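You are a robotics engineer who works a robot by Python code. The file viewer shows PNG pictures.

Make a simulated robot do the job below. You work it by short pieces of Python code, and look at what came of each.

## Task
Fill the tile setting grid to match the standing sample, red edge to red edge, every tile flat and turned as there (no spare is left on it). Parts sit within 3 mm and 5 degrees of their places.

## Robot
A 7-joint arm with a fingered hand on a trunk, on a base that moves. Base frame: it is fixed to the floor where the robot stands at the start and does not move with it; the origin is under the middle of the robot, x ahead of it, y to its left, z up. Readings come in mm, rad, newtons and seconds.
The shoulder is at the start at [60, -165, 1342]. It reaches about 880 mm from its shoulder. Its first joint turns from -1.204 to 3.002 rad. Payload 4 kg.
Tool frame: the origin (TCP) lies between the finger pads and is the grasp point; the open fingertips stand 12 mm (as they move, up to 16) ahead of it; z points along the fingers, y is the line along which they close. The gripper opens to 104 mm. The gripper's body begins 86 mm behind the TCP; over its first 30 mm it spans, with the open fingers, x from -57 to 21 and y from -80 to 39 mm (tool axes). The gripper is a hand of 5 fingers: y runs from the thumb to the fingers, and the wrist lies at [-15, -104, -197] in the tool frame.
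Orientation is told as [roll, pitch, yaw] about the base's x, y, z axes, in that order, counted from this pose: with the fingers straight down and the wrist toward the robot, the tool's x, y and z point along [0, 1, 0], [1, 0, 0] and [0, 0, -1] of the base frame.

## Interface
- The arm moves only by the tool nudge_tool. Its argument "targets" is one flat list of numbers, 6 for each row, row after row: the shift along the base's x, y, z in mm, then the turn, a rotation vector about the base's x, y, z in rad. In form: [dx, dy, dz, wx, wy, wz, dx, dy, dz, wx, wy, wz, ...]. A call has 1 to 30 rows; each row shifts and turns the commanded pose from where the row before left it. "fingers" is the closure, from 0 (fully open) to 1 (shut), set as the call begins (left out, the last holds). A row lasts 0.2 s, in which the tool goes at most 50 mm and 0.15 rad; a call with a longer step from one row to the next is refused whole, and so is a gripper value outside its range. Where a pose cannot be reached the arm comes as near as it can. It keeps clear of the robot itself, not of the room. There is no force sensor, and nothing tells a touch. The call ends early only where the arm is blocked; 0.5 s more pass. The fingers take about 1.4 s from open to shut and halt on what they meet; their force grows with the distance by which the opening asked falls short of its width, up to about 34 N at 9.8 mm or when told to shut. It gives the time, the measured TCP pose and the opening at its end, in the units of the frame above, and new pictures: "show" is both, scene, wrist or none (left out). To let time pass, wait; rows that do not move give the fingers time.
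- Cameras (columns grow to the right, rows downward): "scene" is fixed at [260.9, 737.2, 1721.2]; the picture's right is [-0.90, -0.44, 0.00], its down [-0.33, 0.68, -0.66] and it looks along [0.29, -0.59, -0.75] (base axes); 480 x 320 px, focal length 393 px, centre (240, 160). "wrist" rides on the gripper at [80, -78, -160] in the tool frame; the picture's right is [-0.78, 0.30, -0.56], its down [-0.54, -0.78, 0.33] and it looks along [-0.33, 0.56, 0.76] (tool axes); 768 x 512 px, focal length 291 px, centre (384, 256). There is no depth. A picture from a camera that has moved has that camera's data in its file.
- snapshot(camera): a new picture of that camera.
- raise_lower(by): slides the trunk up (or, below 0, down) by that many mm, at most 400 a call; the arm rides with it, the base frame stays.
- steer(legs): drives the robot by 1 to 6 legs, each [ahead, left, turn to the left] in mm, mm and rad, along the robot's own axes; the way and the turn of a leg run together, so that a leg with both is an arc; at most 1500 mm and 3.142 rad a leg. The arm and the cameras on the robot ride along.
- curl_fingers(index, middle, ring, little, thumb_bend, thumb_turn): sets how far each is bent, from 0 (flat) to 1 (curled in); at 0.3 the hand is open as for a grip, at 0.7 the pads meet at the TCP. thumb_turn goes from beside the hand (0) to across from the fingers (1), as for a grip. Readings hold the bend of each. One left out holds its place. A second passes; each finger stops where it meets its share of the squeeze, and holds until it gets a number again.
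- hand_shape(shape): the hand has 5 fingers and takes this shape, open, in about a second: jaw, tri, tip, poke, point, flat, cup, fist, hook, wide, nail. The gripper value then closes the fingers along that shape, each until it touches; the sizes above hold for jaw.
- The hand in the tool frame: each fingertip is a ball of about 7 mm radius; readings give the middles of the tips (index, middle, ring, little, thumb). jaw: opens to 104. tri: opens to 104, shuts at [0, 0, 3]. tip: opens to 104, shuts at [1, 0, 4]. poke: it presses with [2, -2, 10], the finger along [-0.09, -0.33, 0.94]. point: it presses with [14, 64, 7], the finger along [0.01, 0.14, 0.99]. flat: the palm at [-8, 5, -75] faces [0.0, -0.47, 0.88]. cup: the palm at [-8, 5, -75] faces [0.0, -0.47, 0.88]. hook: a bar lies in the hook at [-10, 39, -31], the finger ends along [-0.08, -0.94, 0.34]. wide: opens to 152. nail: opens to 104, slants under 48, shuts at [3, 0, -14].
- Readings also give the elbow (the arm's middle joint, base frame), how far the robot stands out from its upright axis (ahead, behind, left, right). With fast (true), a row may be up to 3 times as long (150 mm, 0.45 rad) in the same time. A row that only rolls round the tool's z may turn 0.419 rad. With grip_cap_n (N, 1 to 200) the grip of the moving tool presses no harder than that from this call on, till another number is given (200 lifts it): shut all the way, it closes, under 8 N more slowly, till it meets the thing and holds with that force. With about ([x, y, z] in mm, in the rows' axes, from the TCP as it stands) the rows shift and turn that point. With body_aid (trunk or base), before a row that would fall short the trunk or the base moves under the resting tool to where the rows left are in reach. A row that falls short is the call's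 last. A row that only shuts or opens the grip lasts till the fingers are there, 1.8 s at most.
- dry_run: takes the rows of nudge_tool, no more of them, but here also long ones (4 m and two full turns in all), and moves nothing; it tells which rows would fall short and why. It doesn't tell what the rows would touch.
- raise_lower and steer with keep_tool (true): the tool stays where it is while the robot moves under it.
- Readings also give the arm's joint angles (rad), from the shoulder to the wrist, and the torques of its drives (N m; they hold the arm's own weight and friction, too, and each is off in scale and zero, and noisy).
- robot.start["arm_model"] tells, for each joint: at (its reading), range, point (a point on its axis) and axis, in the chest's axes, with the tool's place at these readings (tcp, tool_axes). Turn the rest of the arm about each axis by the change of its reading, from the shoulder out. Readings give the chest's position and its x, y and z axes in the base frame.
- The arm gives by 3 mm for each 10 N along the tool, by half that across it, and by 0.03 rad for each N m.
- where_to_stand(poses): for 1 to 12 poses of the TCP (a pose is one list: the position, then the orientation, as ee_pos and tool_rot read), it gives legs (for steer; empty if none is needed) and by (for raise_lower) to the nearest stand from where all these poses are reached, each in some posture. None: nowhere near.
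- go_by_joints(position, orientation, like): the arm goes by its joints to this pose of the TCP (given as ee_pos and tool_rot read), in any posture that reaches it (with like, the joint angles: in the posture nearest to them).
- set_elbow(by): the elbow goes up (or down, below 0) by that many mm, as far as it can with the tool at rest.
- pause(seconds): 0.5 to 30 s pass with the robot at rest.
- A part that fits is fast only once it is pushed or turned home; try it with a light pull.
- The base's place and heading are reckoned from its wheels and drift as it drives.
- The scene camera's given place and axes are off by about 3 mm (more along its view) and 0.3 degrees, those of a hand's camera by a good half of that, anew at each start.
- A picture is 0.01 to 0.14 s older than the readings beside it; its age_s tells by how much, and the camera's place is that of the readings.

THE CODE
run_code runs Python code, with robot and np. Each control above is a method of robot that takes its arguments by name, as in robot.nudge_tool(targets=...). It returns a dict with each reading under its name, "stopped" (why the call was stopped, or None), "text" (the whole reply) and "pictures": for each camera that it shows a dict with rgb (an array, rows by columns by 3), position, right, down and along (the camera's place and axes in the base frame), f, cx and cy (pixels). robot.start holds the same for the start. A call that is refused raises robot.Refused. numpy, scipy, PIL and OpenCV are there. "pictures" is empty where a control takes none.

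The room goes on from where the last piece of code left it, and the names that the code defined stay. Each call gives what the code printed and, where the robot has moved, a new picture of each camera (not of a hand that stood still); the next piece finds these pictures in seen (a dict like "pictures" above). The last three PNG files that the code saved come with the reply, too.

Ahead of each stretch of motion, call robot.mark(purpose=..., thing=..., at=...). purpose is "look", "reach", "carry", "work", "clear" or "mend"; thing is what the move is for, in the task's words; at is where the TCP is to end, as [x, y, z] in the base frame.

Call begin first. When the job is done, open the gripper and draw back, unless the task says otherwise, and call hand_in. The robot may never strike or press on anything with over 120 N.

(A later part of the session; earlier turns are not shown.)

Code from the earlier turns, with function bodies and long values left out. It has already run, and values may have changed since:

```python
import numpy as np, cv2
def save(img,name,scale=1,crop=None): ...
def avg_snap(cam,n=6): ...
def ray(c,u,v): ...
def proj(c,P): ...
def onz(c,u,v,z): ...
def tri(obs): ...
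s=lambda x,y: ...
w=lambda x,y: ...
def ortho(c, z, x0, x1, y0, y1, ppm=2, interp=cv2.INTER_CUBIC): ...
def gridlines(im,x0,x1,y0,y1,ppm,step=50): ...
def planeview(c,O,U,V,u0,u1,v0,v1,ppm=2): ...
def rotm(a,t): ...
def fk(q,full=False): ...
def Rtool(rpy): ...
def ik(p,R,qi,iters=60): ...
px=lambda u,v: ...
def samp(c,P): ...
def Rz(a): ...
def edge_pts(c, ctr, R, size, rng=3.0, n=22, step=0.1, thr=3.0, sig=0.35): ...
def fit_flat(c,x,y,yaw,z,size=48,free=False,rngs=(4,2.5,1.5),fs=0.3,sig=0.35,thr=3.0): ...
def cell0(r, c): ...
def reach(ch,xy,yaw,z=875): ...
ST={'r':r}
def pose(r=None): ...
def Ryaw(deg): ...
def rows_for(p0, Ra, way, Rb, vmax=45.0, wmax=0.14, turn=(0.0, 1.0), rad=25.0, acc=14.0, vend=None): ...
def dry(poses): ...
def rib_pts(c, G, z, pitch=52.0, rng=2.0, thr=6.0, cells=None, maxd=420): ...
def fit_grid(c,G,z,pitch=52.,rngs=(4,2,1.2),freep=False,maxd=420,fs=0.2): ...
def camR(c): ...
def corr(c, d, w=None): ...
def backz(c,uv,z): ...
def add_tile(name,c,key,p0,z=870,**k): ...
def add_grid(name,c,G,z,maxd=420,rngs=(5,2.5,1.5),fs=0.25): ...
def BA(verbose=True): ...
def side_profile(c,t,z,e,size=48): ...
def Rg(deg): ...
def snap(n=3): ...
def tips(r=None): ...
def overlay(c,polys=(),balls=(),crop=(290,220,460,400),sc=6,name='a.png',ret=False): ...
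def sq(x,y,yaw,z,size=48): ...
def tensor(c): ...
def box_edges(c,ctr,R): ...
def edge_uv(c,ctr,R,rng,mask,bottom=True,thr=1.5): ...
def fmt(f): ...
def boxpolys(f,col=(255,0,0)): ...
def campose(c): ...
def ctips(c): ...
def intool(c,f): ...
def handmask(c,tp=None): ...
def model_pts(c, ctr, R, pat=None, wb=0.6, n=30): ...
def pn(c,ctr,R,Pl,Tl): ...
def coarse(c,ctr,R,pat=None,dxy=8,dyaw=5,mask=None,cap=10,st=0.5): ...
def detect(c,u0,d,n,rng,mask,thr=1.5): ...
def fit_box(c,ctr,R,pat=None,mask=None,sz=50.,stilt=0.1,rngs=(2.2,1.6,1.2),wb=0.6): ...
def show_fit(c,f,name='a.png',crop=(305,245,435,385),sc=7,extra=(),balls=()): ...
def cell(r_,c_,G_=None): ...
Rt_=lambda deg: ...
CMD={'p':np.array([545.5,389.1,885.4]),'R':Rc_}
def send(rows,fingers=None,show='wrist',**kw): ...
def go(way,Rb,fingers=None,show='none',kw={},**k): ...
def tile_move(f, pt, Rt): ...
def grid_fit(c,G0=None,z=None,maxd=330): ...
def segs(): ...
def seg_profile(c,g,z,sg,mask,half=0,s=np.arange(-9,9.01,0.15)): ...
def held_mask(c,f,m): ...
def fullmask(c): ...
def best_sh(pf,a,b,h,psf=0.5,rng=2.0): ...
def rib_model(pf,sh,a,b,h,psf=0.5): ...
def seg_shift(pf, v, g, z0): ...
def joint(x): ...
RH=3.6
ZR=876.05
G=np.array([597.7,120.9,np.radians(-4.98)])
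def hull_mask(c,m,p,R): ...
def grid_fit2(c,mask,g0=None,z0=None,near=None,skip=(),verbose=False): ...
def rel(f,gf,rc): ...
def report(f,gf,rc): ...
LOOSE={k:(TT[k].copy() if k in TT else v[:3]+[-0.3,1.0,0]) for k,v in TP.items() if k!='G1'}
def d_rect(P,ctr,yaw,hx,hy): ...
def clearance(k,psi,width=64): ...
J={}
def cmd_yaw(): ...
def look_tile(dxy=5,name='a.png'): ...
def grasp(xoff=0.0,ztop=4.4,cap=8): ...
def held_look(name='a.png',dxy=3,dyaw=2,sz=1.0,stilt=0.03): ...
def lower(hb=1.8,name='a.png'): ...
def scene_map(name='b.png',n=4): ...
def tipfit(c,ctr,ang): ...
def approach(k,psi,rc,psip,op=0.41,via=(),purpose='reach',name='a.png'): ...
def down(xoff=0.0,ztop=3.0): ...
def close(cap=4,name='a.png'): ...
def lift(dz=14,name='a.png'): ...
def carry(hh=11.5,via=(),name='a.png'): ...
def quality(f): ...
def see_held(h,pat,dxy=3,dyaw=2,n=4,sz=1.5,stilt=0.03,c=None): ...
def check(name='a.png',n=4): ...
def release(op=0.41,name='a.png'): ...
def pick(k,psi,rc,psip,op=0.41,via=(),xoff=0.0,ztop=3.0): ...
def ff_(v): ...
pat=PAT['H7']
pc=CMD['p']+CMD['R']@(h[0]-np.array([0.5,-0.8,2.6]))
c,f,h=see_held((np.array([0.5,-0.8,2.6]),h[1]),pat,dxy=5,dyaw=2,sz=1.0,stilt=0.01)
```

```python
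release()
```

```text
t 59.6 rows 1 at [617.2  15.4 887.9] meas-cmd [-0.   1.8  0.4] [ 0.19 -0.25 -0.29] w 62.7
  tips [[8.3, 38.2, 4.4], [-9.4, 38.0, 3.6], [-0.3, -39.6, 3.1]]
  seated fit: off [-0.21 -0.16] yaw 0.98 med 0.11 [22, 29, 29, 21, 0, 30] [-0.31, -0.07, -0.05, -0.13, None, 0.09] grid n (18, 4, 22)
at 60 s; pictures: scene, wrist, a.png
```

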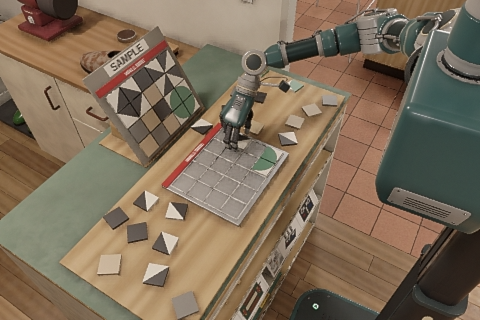

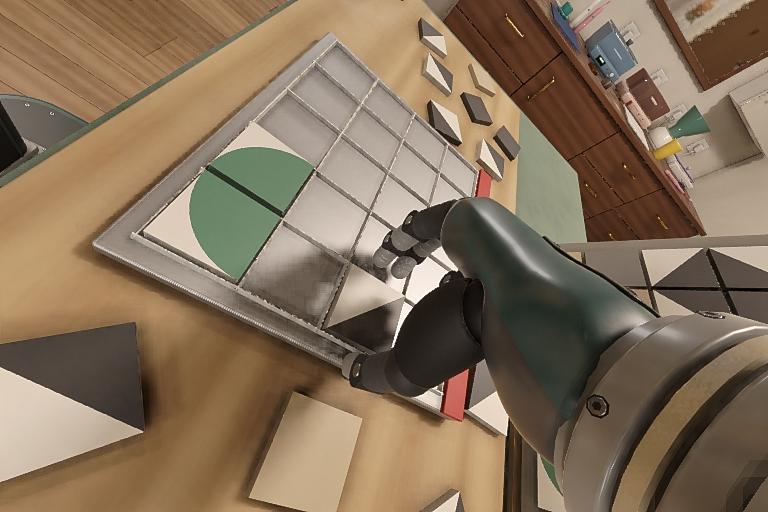

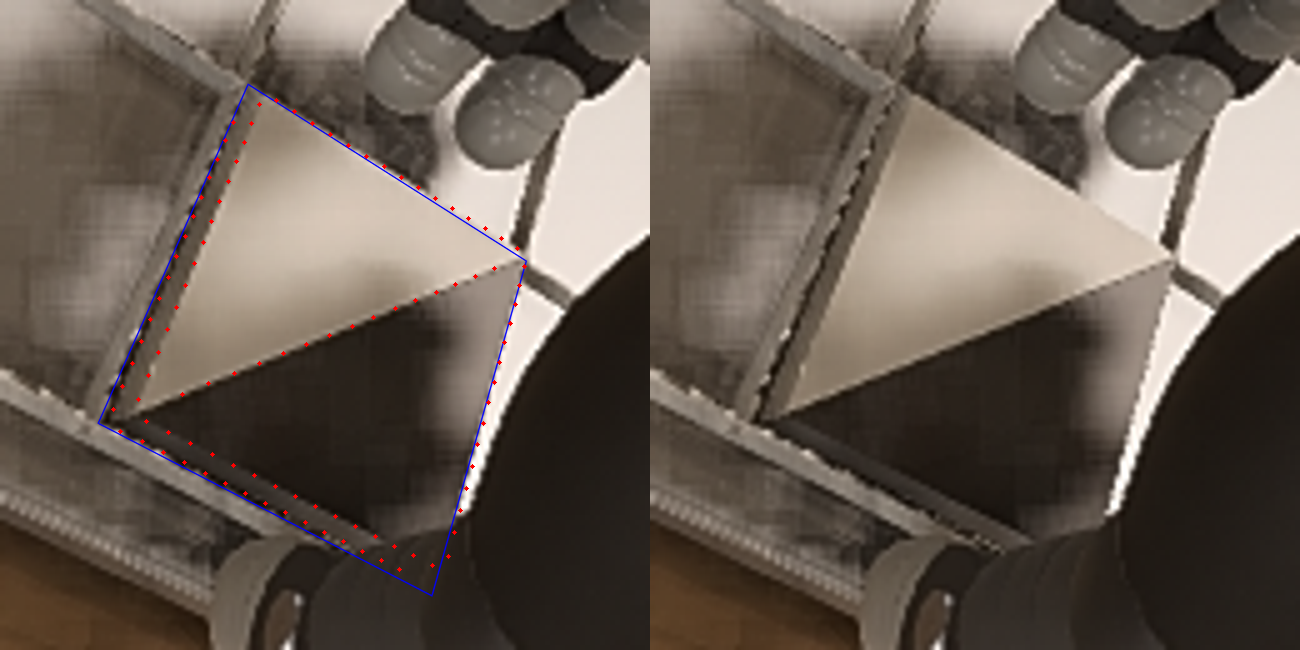

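```python
BIAS=np.array([1.9,-1.4,0.7])
def pick(k,psi,rc,psip,op=0.42,via=(),xoff=0.5,ztop=2.6,cap=6):
    approach(k,psi,rc,psip,op=op,via=via,name='a.png')
    assert np.linalg.norm(J['f']['p'][:2]-LOOSE[k][:2])<4.5 and J['score']>0.3 and J['f']['med']<0.25,'tile moved or poor fit'
    down(xoff,ztop);close(cap=cap,name='b.png')
    assert 38<ST['r']['width']<50 and J['h'][0][2]<4.3,'grip doubtful'
def carry(hh=11.5,via=(),name='c.png'):
    rc=J['rc'];h=J['h'];Rt=Rz(G[2]+J['q']*np.pi/2)
    Rb=Rt@h[1].T
    pt=np.r_[cell(*rc),ZR-RH+8+hh]+BIAS;pc=pt-Rb@h[0]
    robot.mark(purpose="carry",thing=J['name'],at=[float(pc[0]),float(pc[1]),float(pc[2]-hh+3)])
    p=CMD['p']+[0,0,7];d=pc-p;d[2]=0;L=np.linalg.norm(d);d/=L
    rows=rows_for(p,CMD['R'],[np.r_[p[:2],913]]+[np.array(v,float) for v in via]+[pc-d*min(25,.3*L)+[0,0,15],pc],Rb,turn=(min(0.2,22/(L+50)),0.93),vmax=40,acc=10)
    r=send(np.vstack([[0,0,2.5,0,0,0],[0,0,4.5,0,0,0],rows]),show='none')
    assert r['width']>35,'tile lost'
    held_look(name)
pick('H3',94,(0,4),85)
carry()
```

```text
H3 psi 94.3 q 0 index:H4 12 middle:H4 16 thumb:H2 24
 t 62.6 rows 12 at [635.2 391.8 893. ] meas-cmd [ 2.   1.7 -1. ] [-0.01  0.11  0.15] w 61.2
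  score 0.63 p [633.12 388.62 869.42] yaw 4.41 tilt [-0.  0.] n [24, 29, 30, 16, 46, 28] med 0.12 sd [0.11 0.15 0.31] moved [-0.1 -1.5] in tool [ 0.6 -2.7 24.5]
  z by picture 872.07
 t 64.0 rows 4 at [632.4 388.2 872. ] meas-cmd [-0.9  0.5 -0.1] [0.11 0.01 0.07] w 61.2
  down: score 0.61 in tool [-0.68  0.44  3.87] [9, 26, 30, 21, 43, 30] sd [0.12 0.16 0.3 ] cmd z 872.12
 t 64.9 rows 1 at [632.  387.9 871.8] meas-cmd [-1.3  0.2 -0.3] [0.11 0.12 0.07] w 44.1
  tips [[9.4, 28.2, 3.1], [-8.5, 28.0, 4.2], [-24.7, -7.1, -54.2], [-36.8, -8.2, -62.0], [-0.6, -32.4, 3.0]] [0.54, 0.54, 0.95, 0.96, 0.52, 1.0]
  gripped p [633.89 387.2  868.37] yaw 3.70 tilt [0.1 0.1] n [5, 11, 29, 9, 40, 25] med 0.10 sd [0.15 0.2  0.37] in tool [-0.95 -3.16  3.61]
 t 68.7 rows 16 at [667.   11.5 896.8] meas-cmd [-0.6 -0.8  0.5] [0.16 0.15 0.16] w 43.0
  grid [597.45 120.27] -4.90 z 878.29 n (22, 6, 28) sd [0.06 0.16 0.17] | tile off [-0.82 -0.14] above floor 11.63 yaw 0.43 tilt [ 1.6 -1.3] n [6, 9, 26, 9, 40, 25] med 0.09 sd [0.25 0.26 0.56]
  in tool [-0.72 -3.33  3.92] change [ 0.22 -0.17  0.31]
at 69 s; pictures: scene, wrist, a.png, b.png, c.png
```

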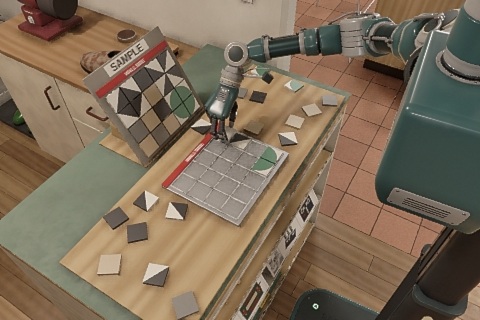

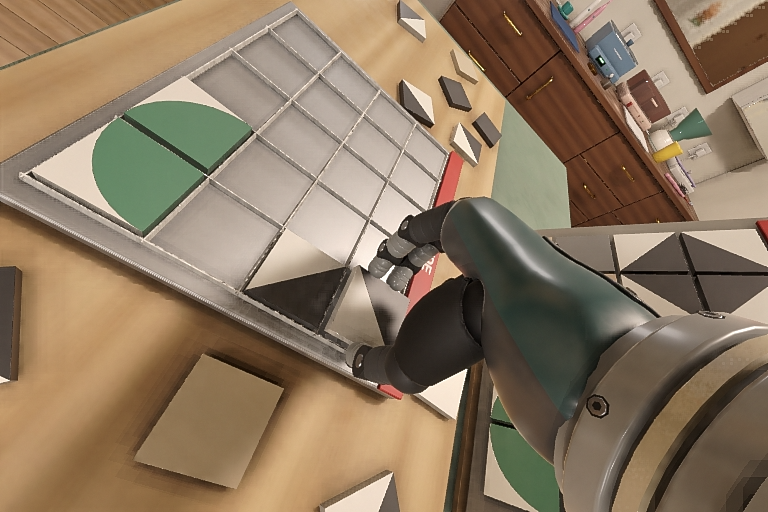

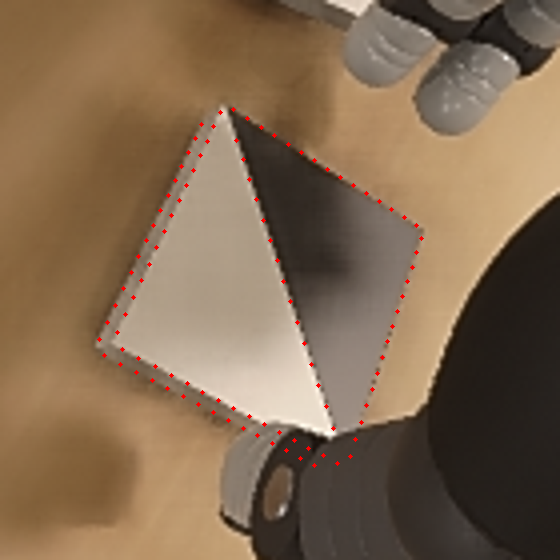

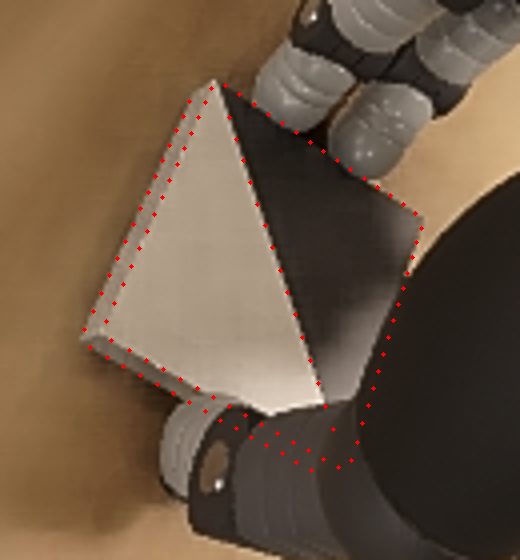

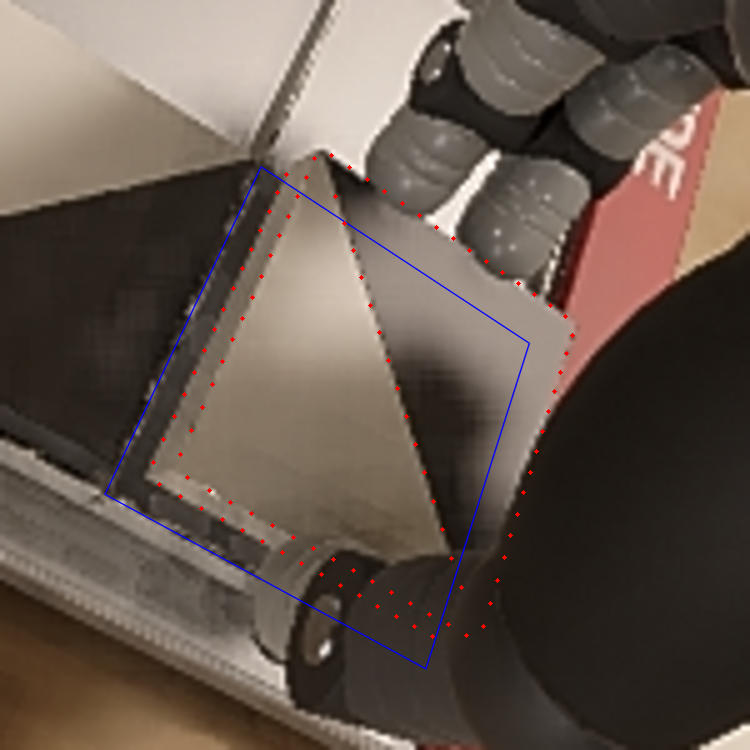

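```python
def setdown(hb=None,tol=1.15,op=0.42):
    if hb is None: hb=max(2.6,2.9+(3.7-J['h'][0][2]))
    lower(hb,name='b.png')
    d,h,dy=rel(J['f'],J['gf'],J['rc'])
    assert np.abs(d).max()+abs(np.radians(dy))*12<tol+0.15 and h<hb+1.6 and J['f']['med']<0.25,'not centred'
    return release(op,name='c.png')
setdown()
```

```text
delta [ 0.53  0.34 -9.03] [-1.31 -1.56 -0.41]
 t 69.5 rows 3 at [668.   11.9 887.8] meas-cmd [-0.1 -0.8  0.6] [0.26 0.14 0.3 ] w 43.0
  grid [599.26 121.95] -4.90 z 876.78 n (22, 6, 28) sd [0.06 0.16 0.16] | tile off [ 0.16 -0.62] above floor 2.41 yaw 0.06 tilt [-0.3 -0.4] n [3, 7, 29, 8, 39, 25] med 0.07 sd [0.22 0.21 0.45]
  in tool [-0.73 -3.38  3.91] change [-0.   -0.05 -0.  ]
 t 71.0 rows 1 at [667.6  11.6 886.2] meas-cmd [-0.5 -1.1 -1. ] [0.26 0.14 0.3 ] w 60.0
  tips [[8.9, 36.4, 3.9], [-8.2, 36.7, 4.2], [-0.2, -38.0, 2.9]]
  seated fit: off [-0.05 -0.61] yaw 0.17 med 0.11 [2, 21, 30, 13, 0, 27] [-0.16, 0.07, -0.06, 0.02, None, 0.11] grid n (21, 6, 27)
at 71 s; pictures: scene, wrist, b.png, c.png
```

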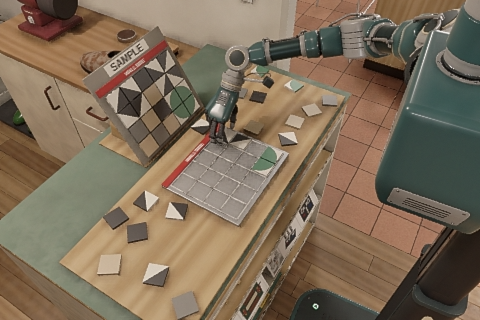

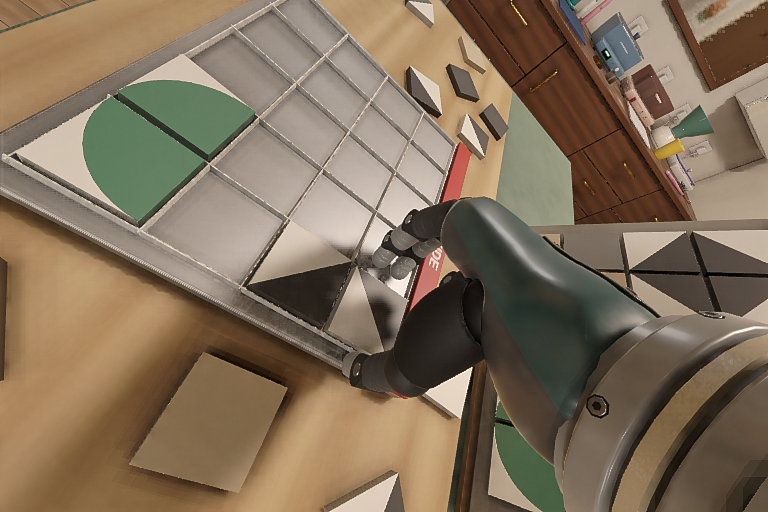

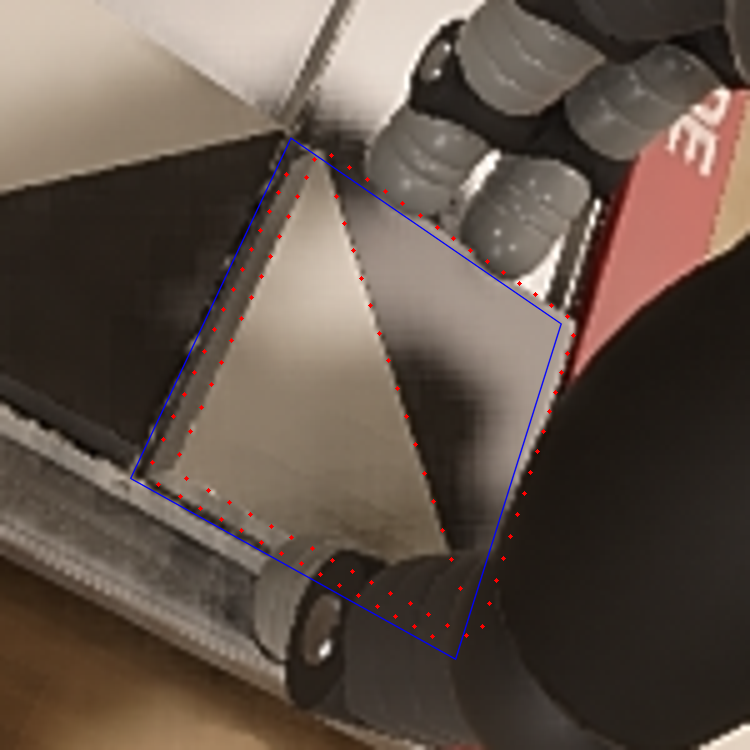

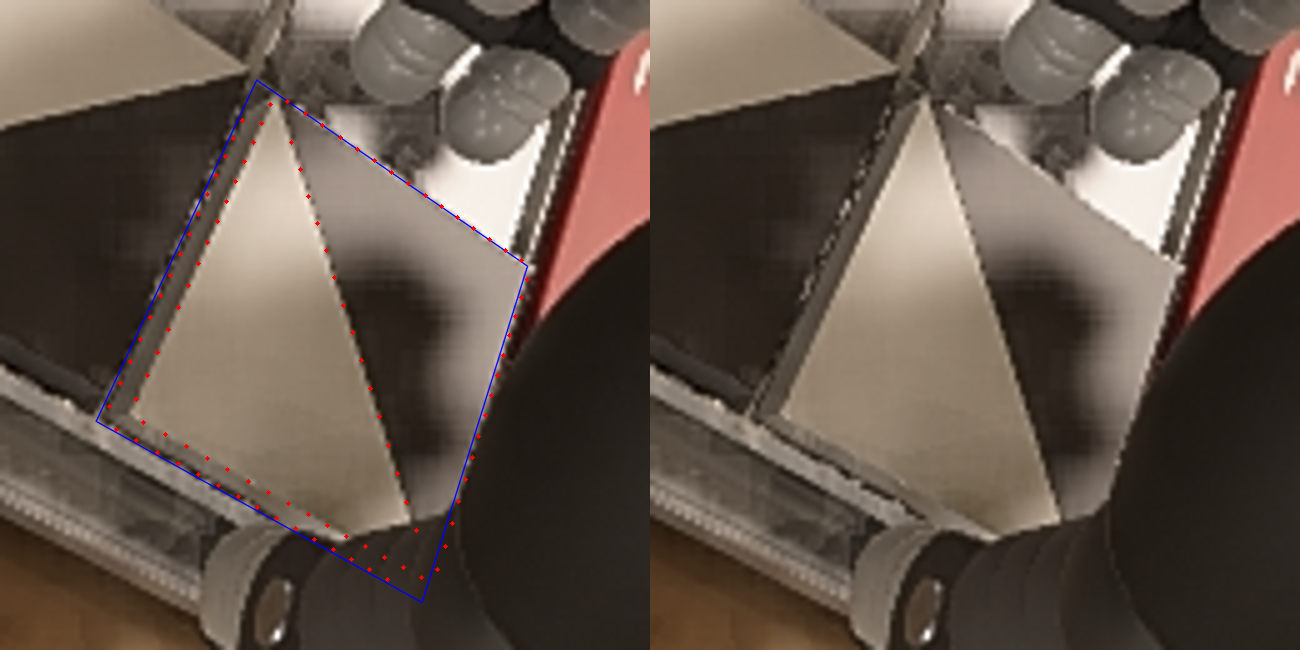

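```python
pick('H2',18,(1,3),-5)
carry(name='a.png')
assert J['f']['med']<0.2
setdown()
```

```text
H2 psi 18.2 q 0 index:H1 26 middle:H1 19 thumb:grid 16
 t 73.8 rows 12 at [657.2 298.6 893. ] meas-cmd [-1.6 -0.2 -1. ] [-0.22  0.11 -0.24] w 60.0
  score 0.64 p [658.73 299.89 868.17] yaw 18.69 tilt [ 0. -0.] n [30, 30, 14, 25, 48, 30] med 0.09 sd [0.17 0.09 0.31] moved [-0.1  1.1] in tool [-0.3  1.1 24.6]
  z by picture 871.99
 t 74.9 rows 4 at [658.3 298.9 871.3] meas-cmd [-2.1  0.5 -0.8] [-0.22  0.11 -0.24] w 60.1
  down: score 0.64 in tool [ 0.22 -0.6   3.34] [30, 30, 20, 11, 48, 30] sd [0.17 0.08 0.29] cmd z 872.07
 t 76.4 rows 1 at [658.3 299.  871.2] meas-cmd [-2.1  0.6 -0.9] [-0.09  0.09 -0.12] w 42.7
  tips [[9.1, 27.9, 3.7], [-9.5, 27.4, 4.1], [-24.9, -6.6, -59.2], [-34.9, -7.5, -66.1], [0.4, -31.3, 3.2]] [0.54, 0.54, 0.98, 0.99, 0.53, 1.0]
  gripped p [658.6  298.14 869.53] yaw 18.73 tilt [ 0.2 -0.1] n [9, 30, 9, 8, 40, 30] med 0.08 sd [0.21 0.1  0.38] in tool [ 0.06 -2.19  3.32]
 t 79.5 rows 13 at [620.7  66.2 896. ] meas-cmd [-2.5  1.   0. ] [ 0.29 -0.02 -0.19] w 42.4
  grid [597.68 120.52] -4.93 z 877.64 n (21, 2, 23) sd [0.06 0.04 0.15] | tile off [-0.23 -0.53] above floor 11.05 yaw -0.19 tilt [-0.5  0.1] n [10, 30, 9, 3, 36, 30] med 0.10 sd [0.24 0.28 0.63]
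  in tool [-0.07 -2.85  3.25] change [-0.13 -0.65 -0.07]
  delta [ 0.38  0.5  -7.72] [0.12 0.49 0.19]
 t 80.6 rows 3 at [622.9  65.6 887.3] meas-cmd [-0.6 -0.1 -1. ] [-0.08 -0.03 -0.21] w 42.9
  grid [599.89 120.86] -5.03 z 876.94 n (21, 0, 21) sd [0.06 0.04 0.16] | tile off [-0.12 -0.98] above floor 3.84 yaw 1.20 tilt [0.4 1.1] n [9, 30, 10, 7, 32, 30] med 0.07 sd [0.19 0.22 0.47]
  in tool [-0.74 -2.72  3.  ] change [-0.67  0.12 -0.25]
 t 82.1 rows 1 at [623.2  65.4 887.1] meas-cmd [-0.3 -0.3 -1.2] [ 0.04  0.01 -0.39] w 59.3
  tips [[8.4, 37.2, 4.5], [-8.5, 37.0, 4.9], [0.4, -38.0, 3.3]]
  seated fit: off [ 0.09 -0.16] yaw -0.39 med 0.08 [30, 30, 9, 12, 0, 30] [0.02, 0.01, -0.17, -0.25, None, -0.09] grid n (21, 0, 21)
at 82 s; pictures: scene, wrist, a.png, b.png, c.png
```

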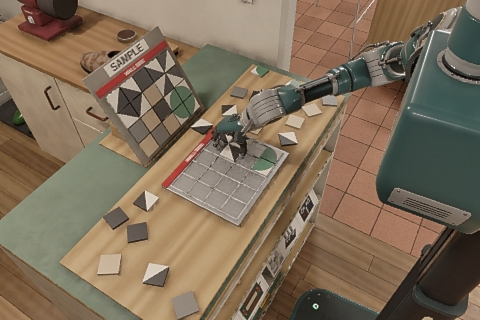

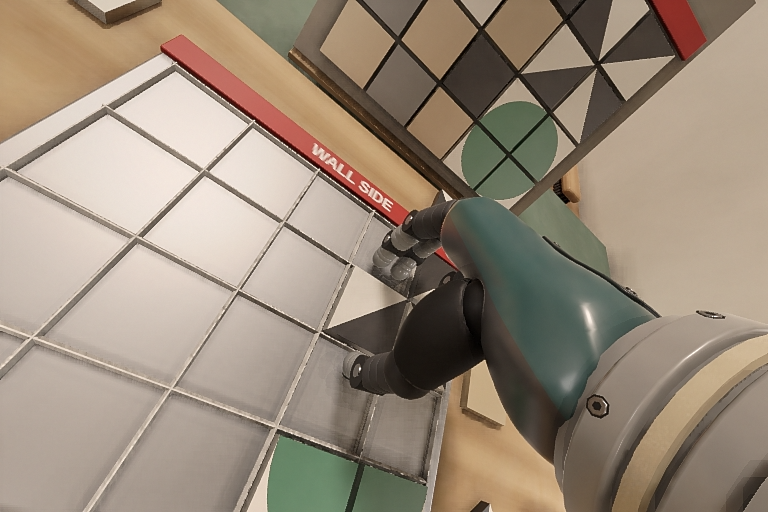

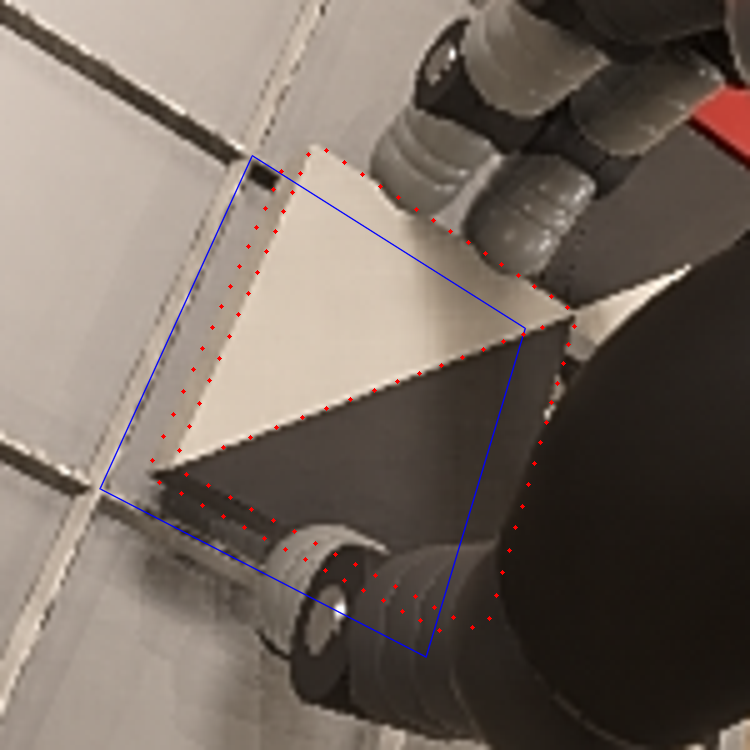

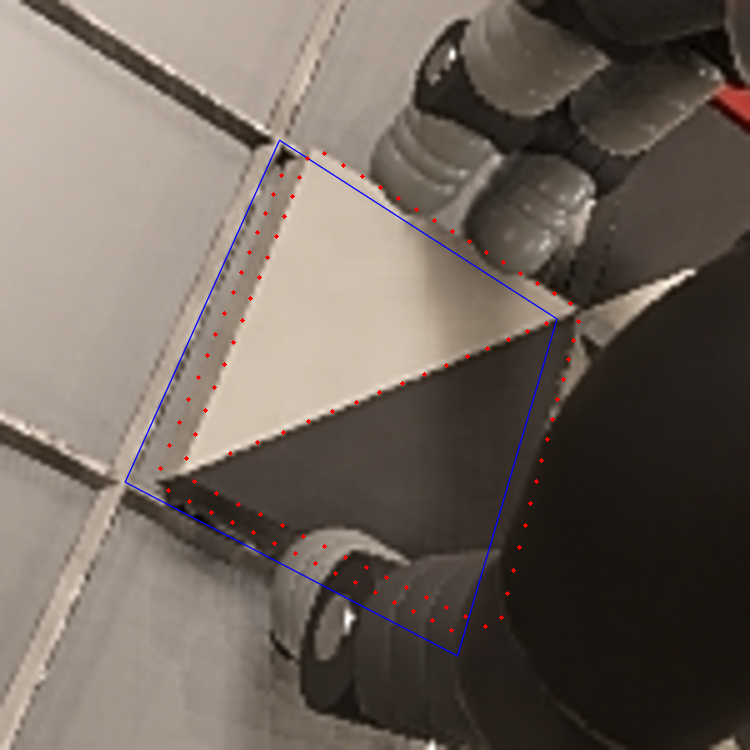

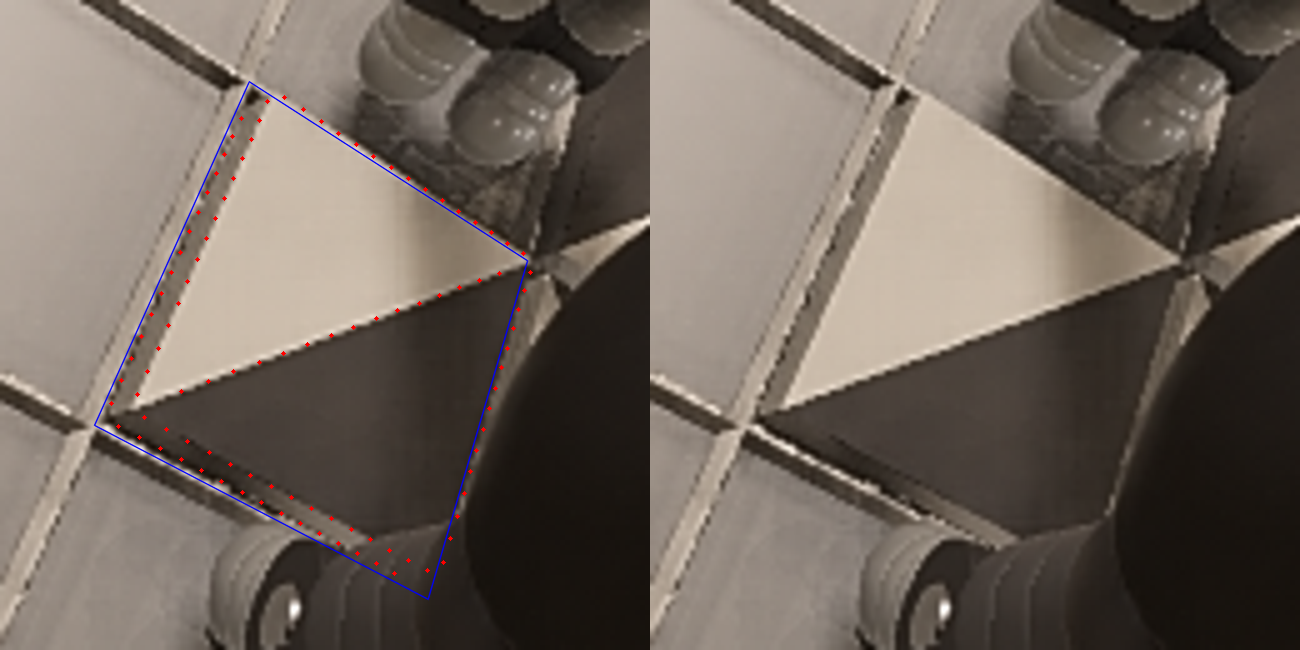

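```python
def setdown(hb=None,tol=1.15,op=0.42):
    if hb is None: hb=max(3.0,3.4+(3.7-J['h'][0][2]))
    lower(hb,name='b.png')
    d,h,dy=rel(J['f'],J['gf'],J['rc'])
    assert np.abs(d).max()+abs(np.radians(dy))*12<tol+0.15 and h<hb+1.6 and J['f']['med']<0.25,'not centred'
    return release(op,name='c.png')
pick('B2',-4,(1,2),-5)
carry()
```

```text
B2 psi -4.4 q 0 index:grid 31 middle:H6 30 thumb:H8 33
 t 84.0 rows 7 at [606.9 -69.5 892. ] meas-cmd [-2.7  0.8 -2. ] [ 0.23  0.04 -0.26] w 59.3
  score 0.64 p [610.62 -69.23 868.69] yaw -3.93 tilt [0. 0.] n [29, 30, 22, 27, 50, 0] med 0.06 sd [0.12 0.13 0.29] moved [1.  1.1] in tool [ 0.3  2.4 24. ]
  z by picture 872.59
 t 85.2 rows 4 at [610.  -70.9 872.3] meas-cmd [-2.3 -0.3 -0.1] [ 0.23  0.04 -0.31] w 59.5
  down: score 0.61 in tool [ 0.91 -0.68  3.52] [30, 30, 20, 10, 49, 0] sd [0.13 0.13 0.3 ] cmd z 872.44
 t 86.5 rows 1 at [611.4 -68.7 872.3] meas-cmd [-0.9  1.9 -0.1] [ 0.23  0.04 -0.31] w 43.6
  tips [[9.3, 28.3, 3.3], [-9.5, 29.3, 3.7], [-24.4, -6.7, -57.4], [-36.6, -7.5, -62.3], [0.2, -30.7, 3.7]] [0.53, 0.53, 0.96, 0.97, 0.53, 1.0]
  gripped p [609.04 -70.09 869.76] yaw -3.81 tilt [0.1 0.1] n [13, 30, 8, 7, 39, 0] med 0.06 sd [0.18 0.17 0.39] in tool [-0.06 -2.32  3.58]
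 t 89.2 rows 11 at [627.3 119.2 894.3] meas-cmd [-0.5  2.1 -1.9] [0.21 0.29 0.11] w 42.7
  grid [598.74 121.97] -4.86 z 877.47 n (20, 0, 20) sd [0.1  0.04 0.21] | tile off [0.71 0.14] above floor 9.75 yaw 0.13 tilt [-0.8  0. ] n [9, 30, 9, 6, 40, 0] med 0.09 sd [0.27 0.28 0.66]
  in tool [-0.17 -2.48  3.96] change [-0.1  -0.16  0.38]
at 89 s; pictures: scene, wrist, a.png, b.png, c.png
```

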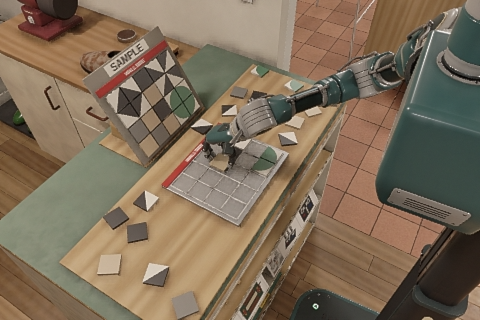

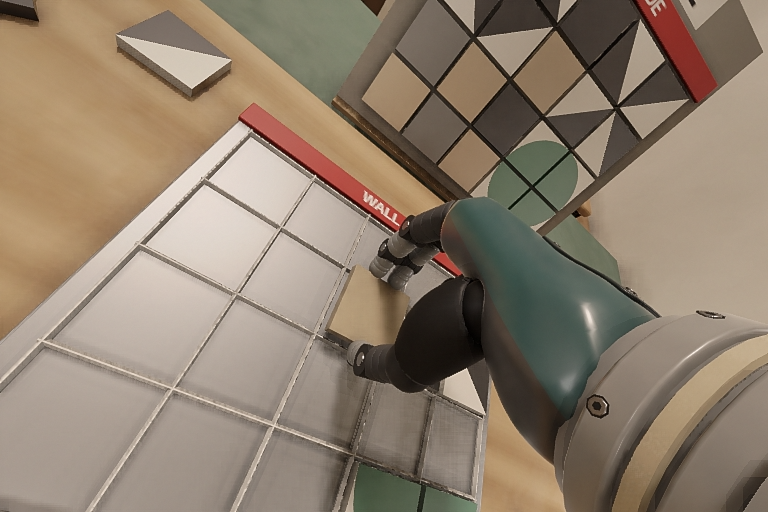

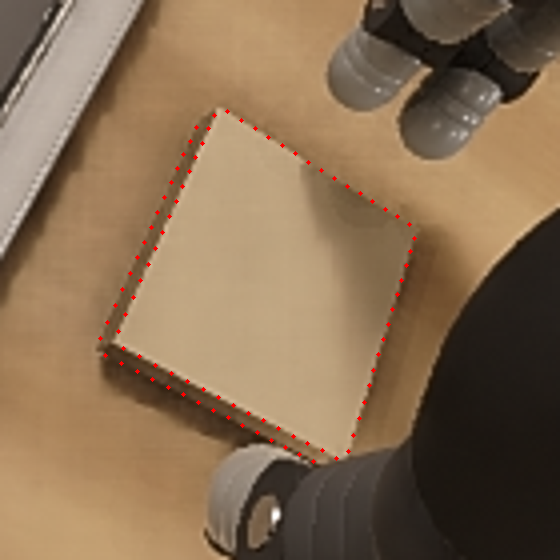

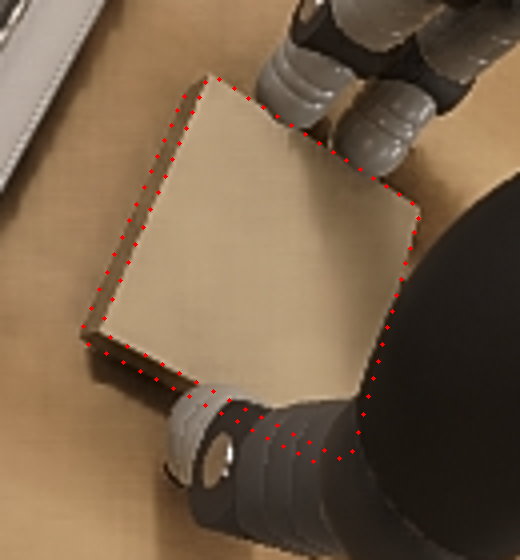

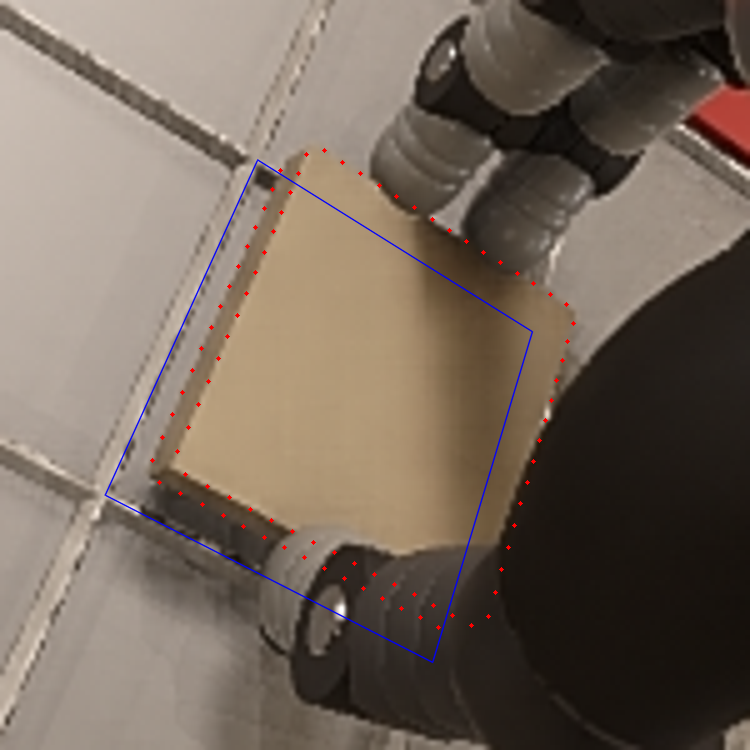

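```python
setdown()
```

```text
delta [-0.56 -0.09 -6.63] [ 0.04  0.76 -0.13]
 t 90.1 rows 3 at [625.8 118.5 889.1] meas-cmd [-1.5  1.5 -0.5] [-0.01 -0.05  0.25] w 42.7
  grid [598.41 122.3 ] -4.90 z 877.82 n (20, 0, 20) sd [0.1  0.04 0.21] | tile off [-0.19 -0.7 ] above floor 3.45 yaw 0.21 tilt [-0.8  0.1] n [9, 30, 9, 6, 37, 0] med 0.07 sd [0.21 0.22 0.5 ]
  in tool [-0.25 -2.37  4.18] change [-0.08  0.11  0.23]
 t 91.6 rows 1 at [626.  118.5 889.2] meas-cmd [-1.3  1.5 -0.4] [-0.01 -0.05  0.25] w 60.6
  tips [[9.1, 37.0, 3.9], [-9.1, 36.8, 4.7], [0.1, -38.5, 2.9]]
  seated fit: off [-0.63  0.12] yaw -0.03 med 0.10 [28, 30, 18, 15, 0, 0] [-0.08, -0.04, -0.08, -0.13, None, None] grid n (20, 0, 20)
at 92 s; pictures: scene, wrist, b.png, c.png
```

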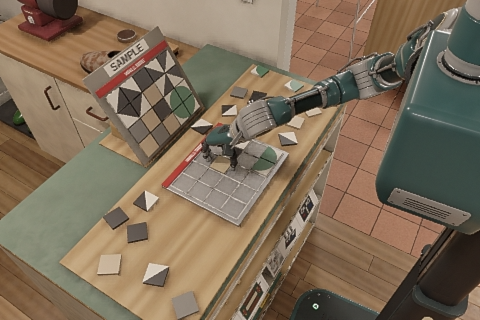

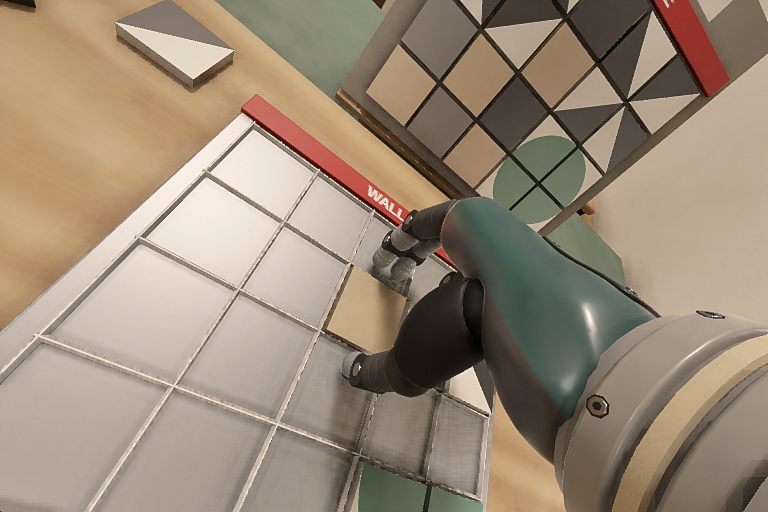

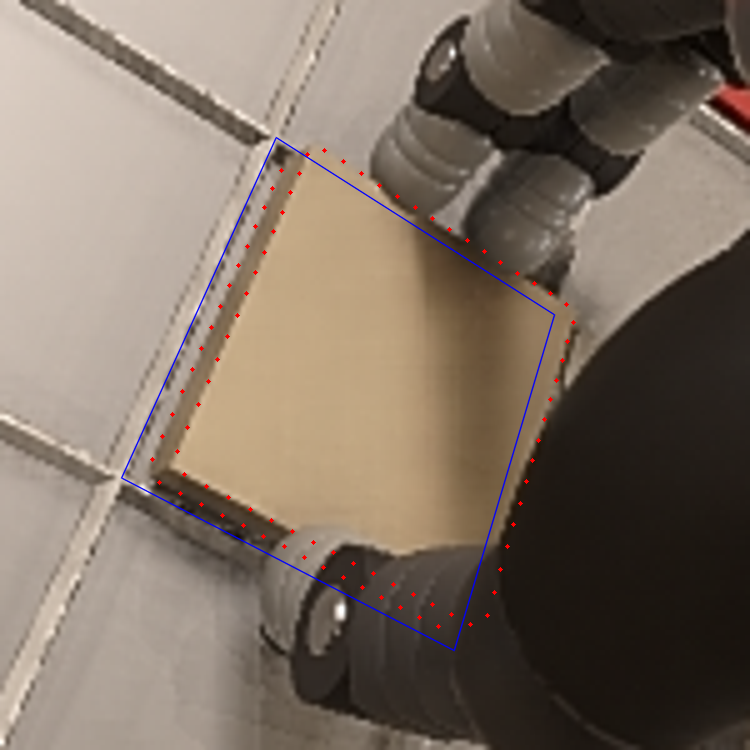

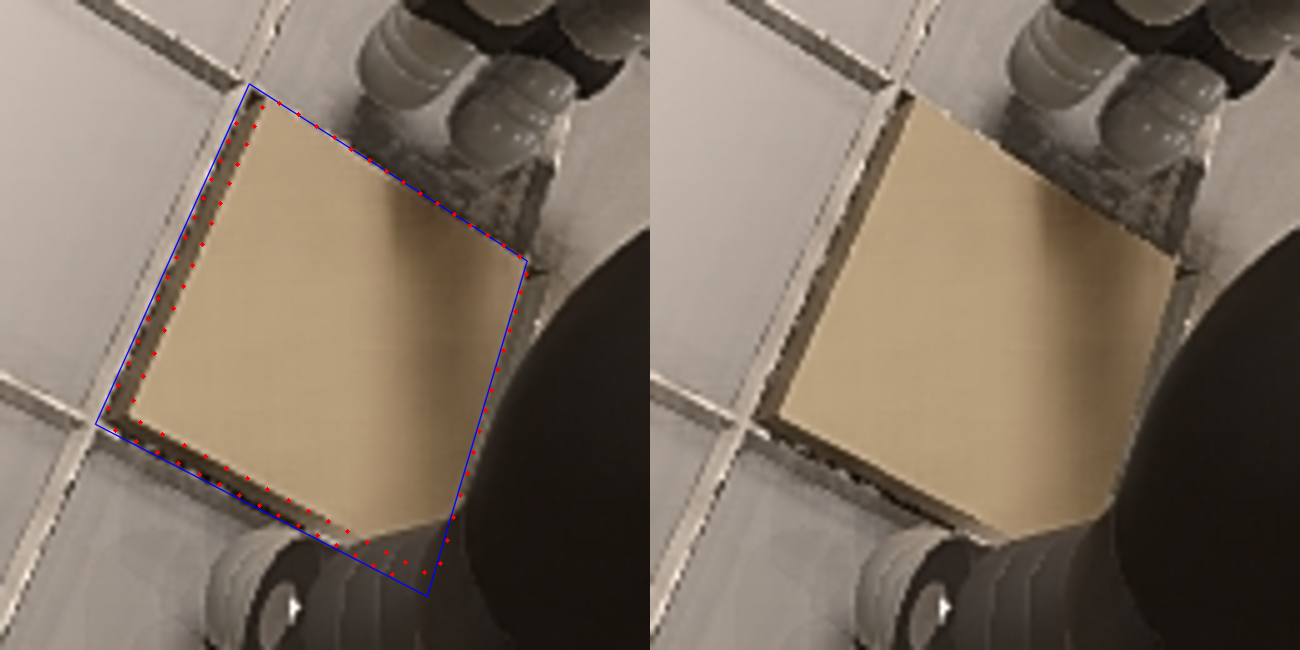

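```python
def whole(k,psi,rc,psip,hh=12,**kw):
    pick(k,psi,rc,psip,**kw)
    carry(hh=hh,name='a.png')
    assert J['f']['med']<0.2 and np.abs(J['f']['tilt']).max()<5,'doubtful fit'
    return setdown()
whole('B3',1,(3,2),-5)
```

```text
B3 psi 1.1 q 0 index:H8 51 middle:B4 62 thumb:B4 31
 t 94.8 rows 11 at [ 503.9 -149.6  892.3] meas-cmd [-0.3 -0.  -1.7] [0.05 0.17 0.07] w 60.8
  score 0.60 p [ 505.83 -148.53  869.13] yaw 0.29 tilt [0. 0.] n [30, 30, 19, 26, 46, 0] med 0.05 sd [0.13 0.12 0.29] moved [1.7 1. ] in tool [ 0.8  1.  24.3]
  z by picture 872.30
 t 95.9 rows 4 at [ 506.5 -148.6  872.1] meas-cmd [ 1.1  0.7 -0.2] [0.11 0.29 0.23] w 60.8
  down: score 0.60 in tool [ 0.08 -0.6   3.61] [30, 30, 20, 9, 46, 0] sd [0.14 0.12 0.3 ] cmd z 872.26
 t 97.2 rows 1 at [ 506.3 -148.4  871.8] meas-cmd [ 0.9  0.9 -0.5] [0.11 0.17 0.23] w 43.5
  tips [[9.5, 28.7, 3.8], [-9.3, 27.9, 3.4], [-25.1, -7.5, -57.1], [-35.7, -7.7, -62.2], [-0.2, -31.5, 3.3]] [0.54, 0.54, 0.96, 0.97, 0.52, 1.0]
  gripped p [ 503.05 -148.81  868.13] yaw 0.71 tilt [0.1 0. ] n [14, 30, 9, 8, 37, 0] med 0.05 sd [0.19 0.16 0.39] in tool [-0.23 -2.97  3.69]
 t 100.5 rows 14 at [525.2 126.9 897.5] meas-cmd [0.3 0.7 0.7] [0.03 0.23 0.23] w 41.7
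  grid [596.61 121.1 ] -5.06 z 877.73 n (19, 2, 21) sd [0.12 0.03 0.18] | tile off [ 0.94 -1.2 ] above floor 12.05 yaw 0.58 tilt [0.4 2.2] n [10, 30, 9, 4, 40, 0] med 0.09 sd [0.27 0.28 0.68]
  in tool [-0.27 -3.3   3.79] change [-0.04 -0.33  0.1 ]
  delta [-0.93  0.78 -8.72] [ 2.23 -0.46 -0.58]
 t 101.4 rows 3 at [522.6 128.  888.9] meas-cmd [-1.3  1.   0.8] [ 0.1  0.  -0.1] w 41.7
  grid [599.49 121.66] -4.98 z 875.86 n (19, 2, 21) sd [0.1  0.03 0.16] | tile off [-0.62  1.51] above floor 4.24 yaw -0.44 tilt [-0.5 -0.3] n [10, 29, 9, 4, 23, 0] med 0.15 sd [0.21 0.21 0.52]
  in tool [-0.09 -3.4   3.53] change [ 0.19 -0.1  -0.26]
Traceback (most recent call last):
  File "code58", line 7, in <module>
    whole('B3',1,(3,2),-5)
    ~~~~~^^^^^^^^^^^^^^^^^
  File "code58", line 6, in whole
    return setdown()
  File "code56", line 6, in setdown
    assert np.abs(d).max()+abs(np.radians(dy))*12<tol+0.15 and h<hb+1.6 and J['f']['med']<0.25,'not centred'
           ^^^^^^^^^^^^^^^^^^^^^^^^^^^^^^^^^^^^^^^^^^^^^^^^^^^^^^^^^^^^^^^^^^^^^^^^^^^^^^^^^^^
AssertionError: not centred
at 101 s; pictures: scene, wrist, a.png, b.png
```

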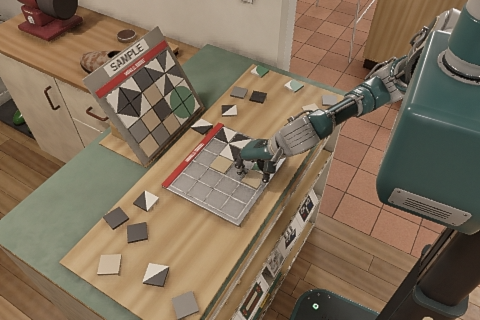

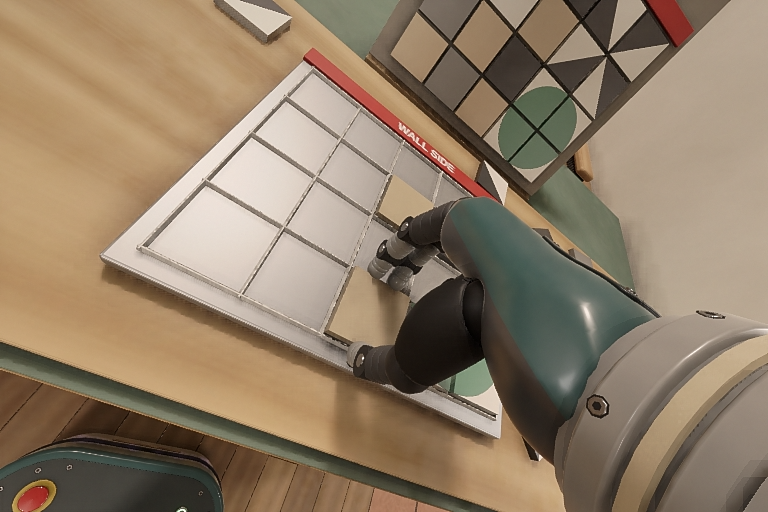

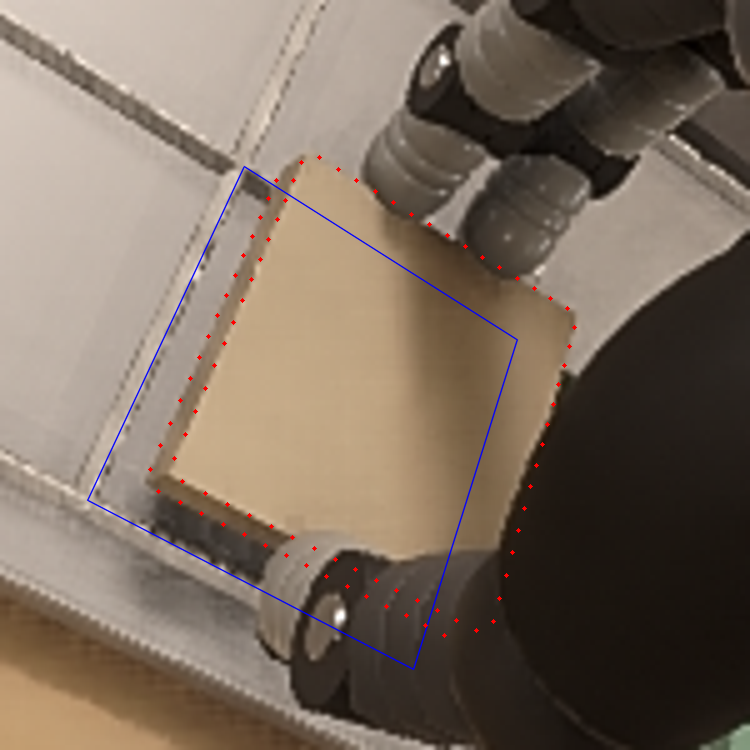

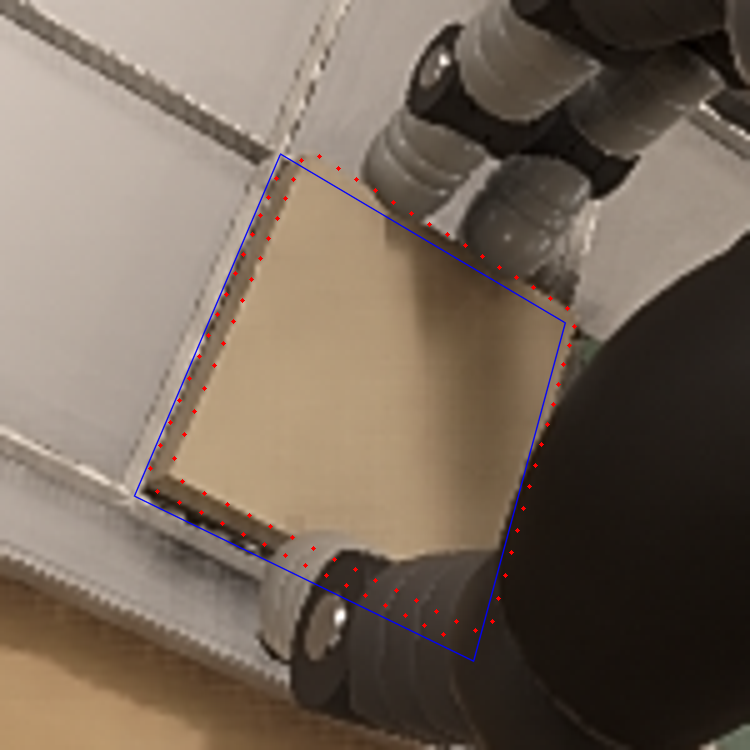

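```python
def trim(hb,gain=0.85,name='b.png'):
    d,h,dy=rel(J['f'],J['gf'],J['rc']);dv=-Rz(J['gf']['g'][2])[:2,:2]@d*gain
    send([[dv[0],dv[1],min(0,hb-h)*0.7,0,0,-np.radians(dy)*0.8 if abs(dy)>0.6 else 0]],show='none');held_look(name,sz=0.6)
def centred(tol=1.3):
    d,h,dy=rel(J['f'],J['gf'],J['rc']);return np.abs(d).max()+abs(np.radians(dy))*12<tol and J['f']['med']<0.25
trim(3.5)
assert centred()
release(0.42,'c.png')
```

```text
t 102.1 rows 1 at [523.4 127.2 887.7] meas-cmd [-1.   1.5  0.1] [ 0.1  0.  -0.1] w 41.7
  grid [598.81 120.86] -4.97 z 876.73 n (18, 2, 21) sd [0.11 0.04 0.17] | tile off [-0.64 -0.09] above floor 2.48 yaw -0.44 tilt [-0.3  0.3] n [10, 29, 9, 7, 30, 0] med 0.09 sd [0.21 0.2  0.5 ]
  in tool [-0.33 -3.28  3.79] change [-0.25  0.12  0.27]
 t 103.6 rows 1 at [523.4 126.3 888.3] meas-cmd [-1.   0.6  0.7] [-0.02  0.01 -0.1 ] w 61.6
  tips [[9.1, 37.4, 3.8], [-8.6, 36.7, 3.8], [-1.8, -39.0, 3.8]]
  seated fit: off [ 0.22 -0.28] yaw -0.41 med 0.06 [30, 30, 18, 8, 0, 0] [-0.06, -0.0, -0.04, -0.01, None, None] grid n (19, 2, 21)
at 104 s; pictures: scene, wrist, b.png, c.png
```

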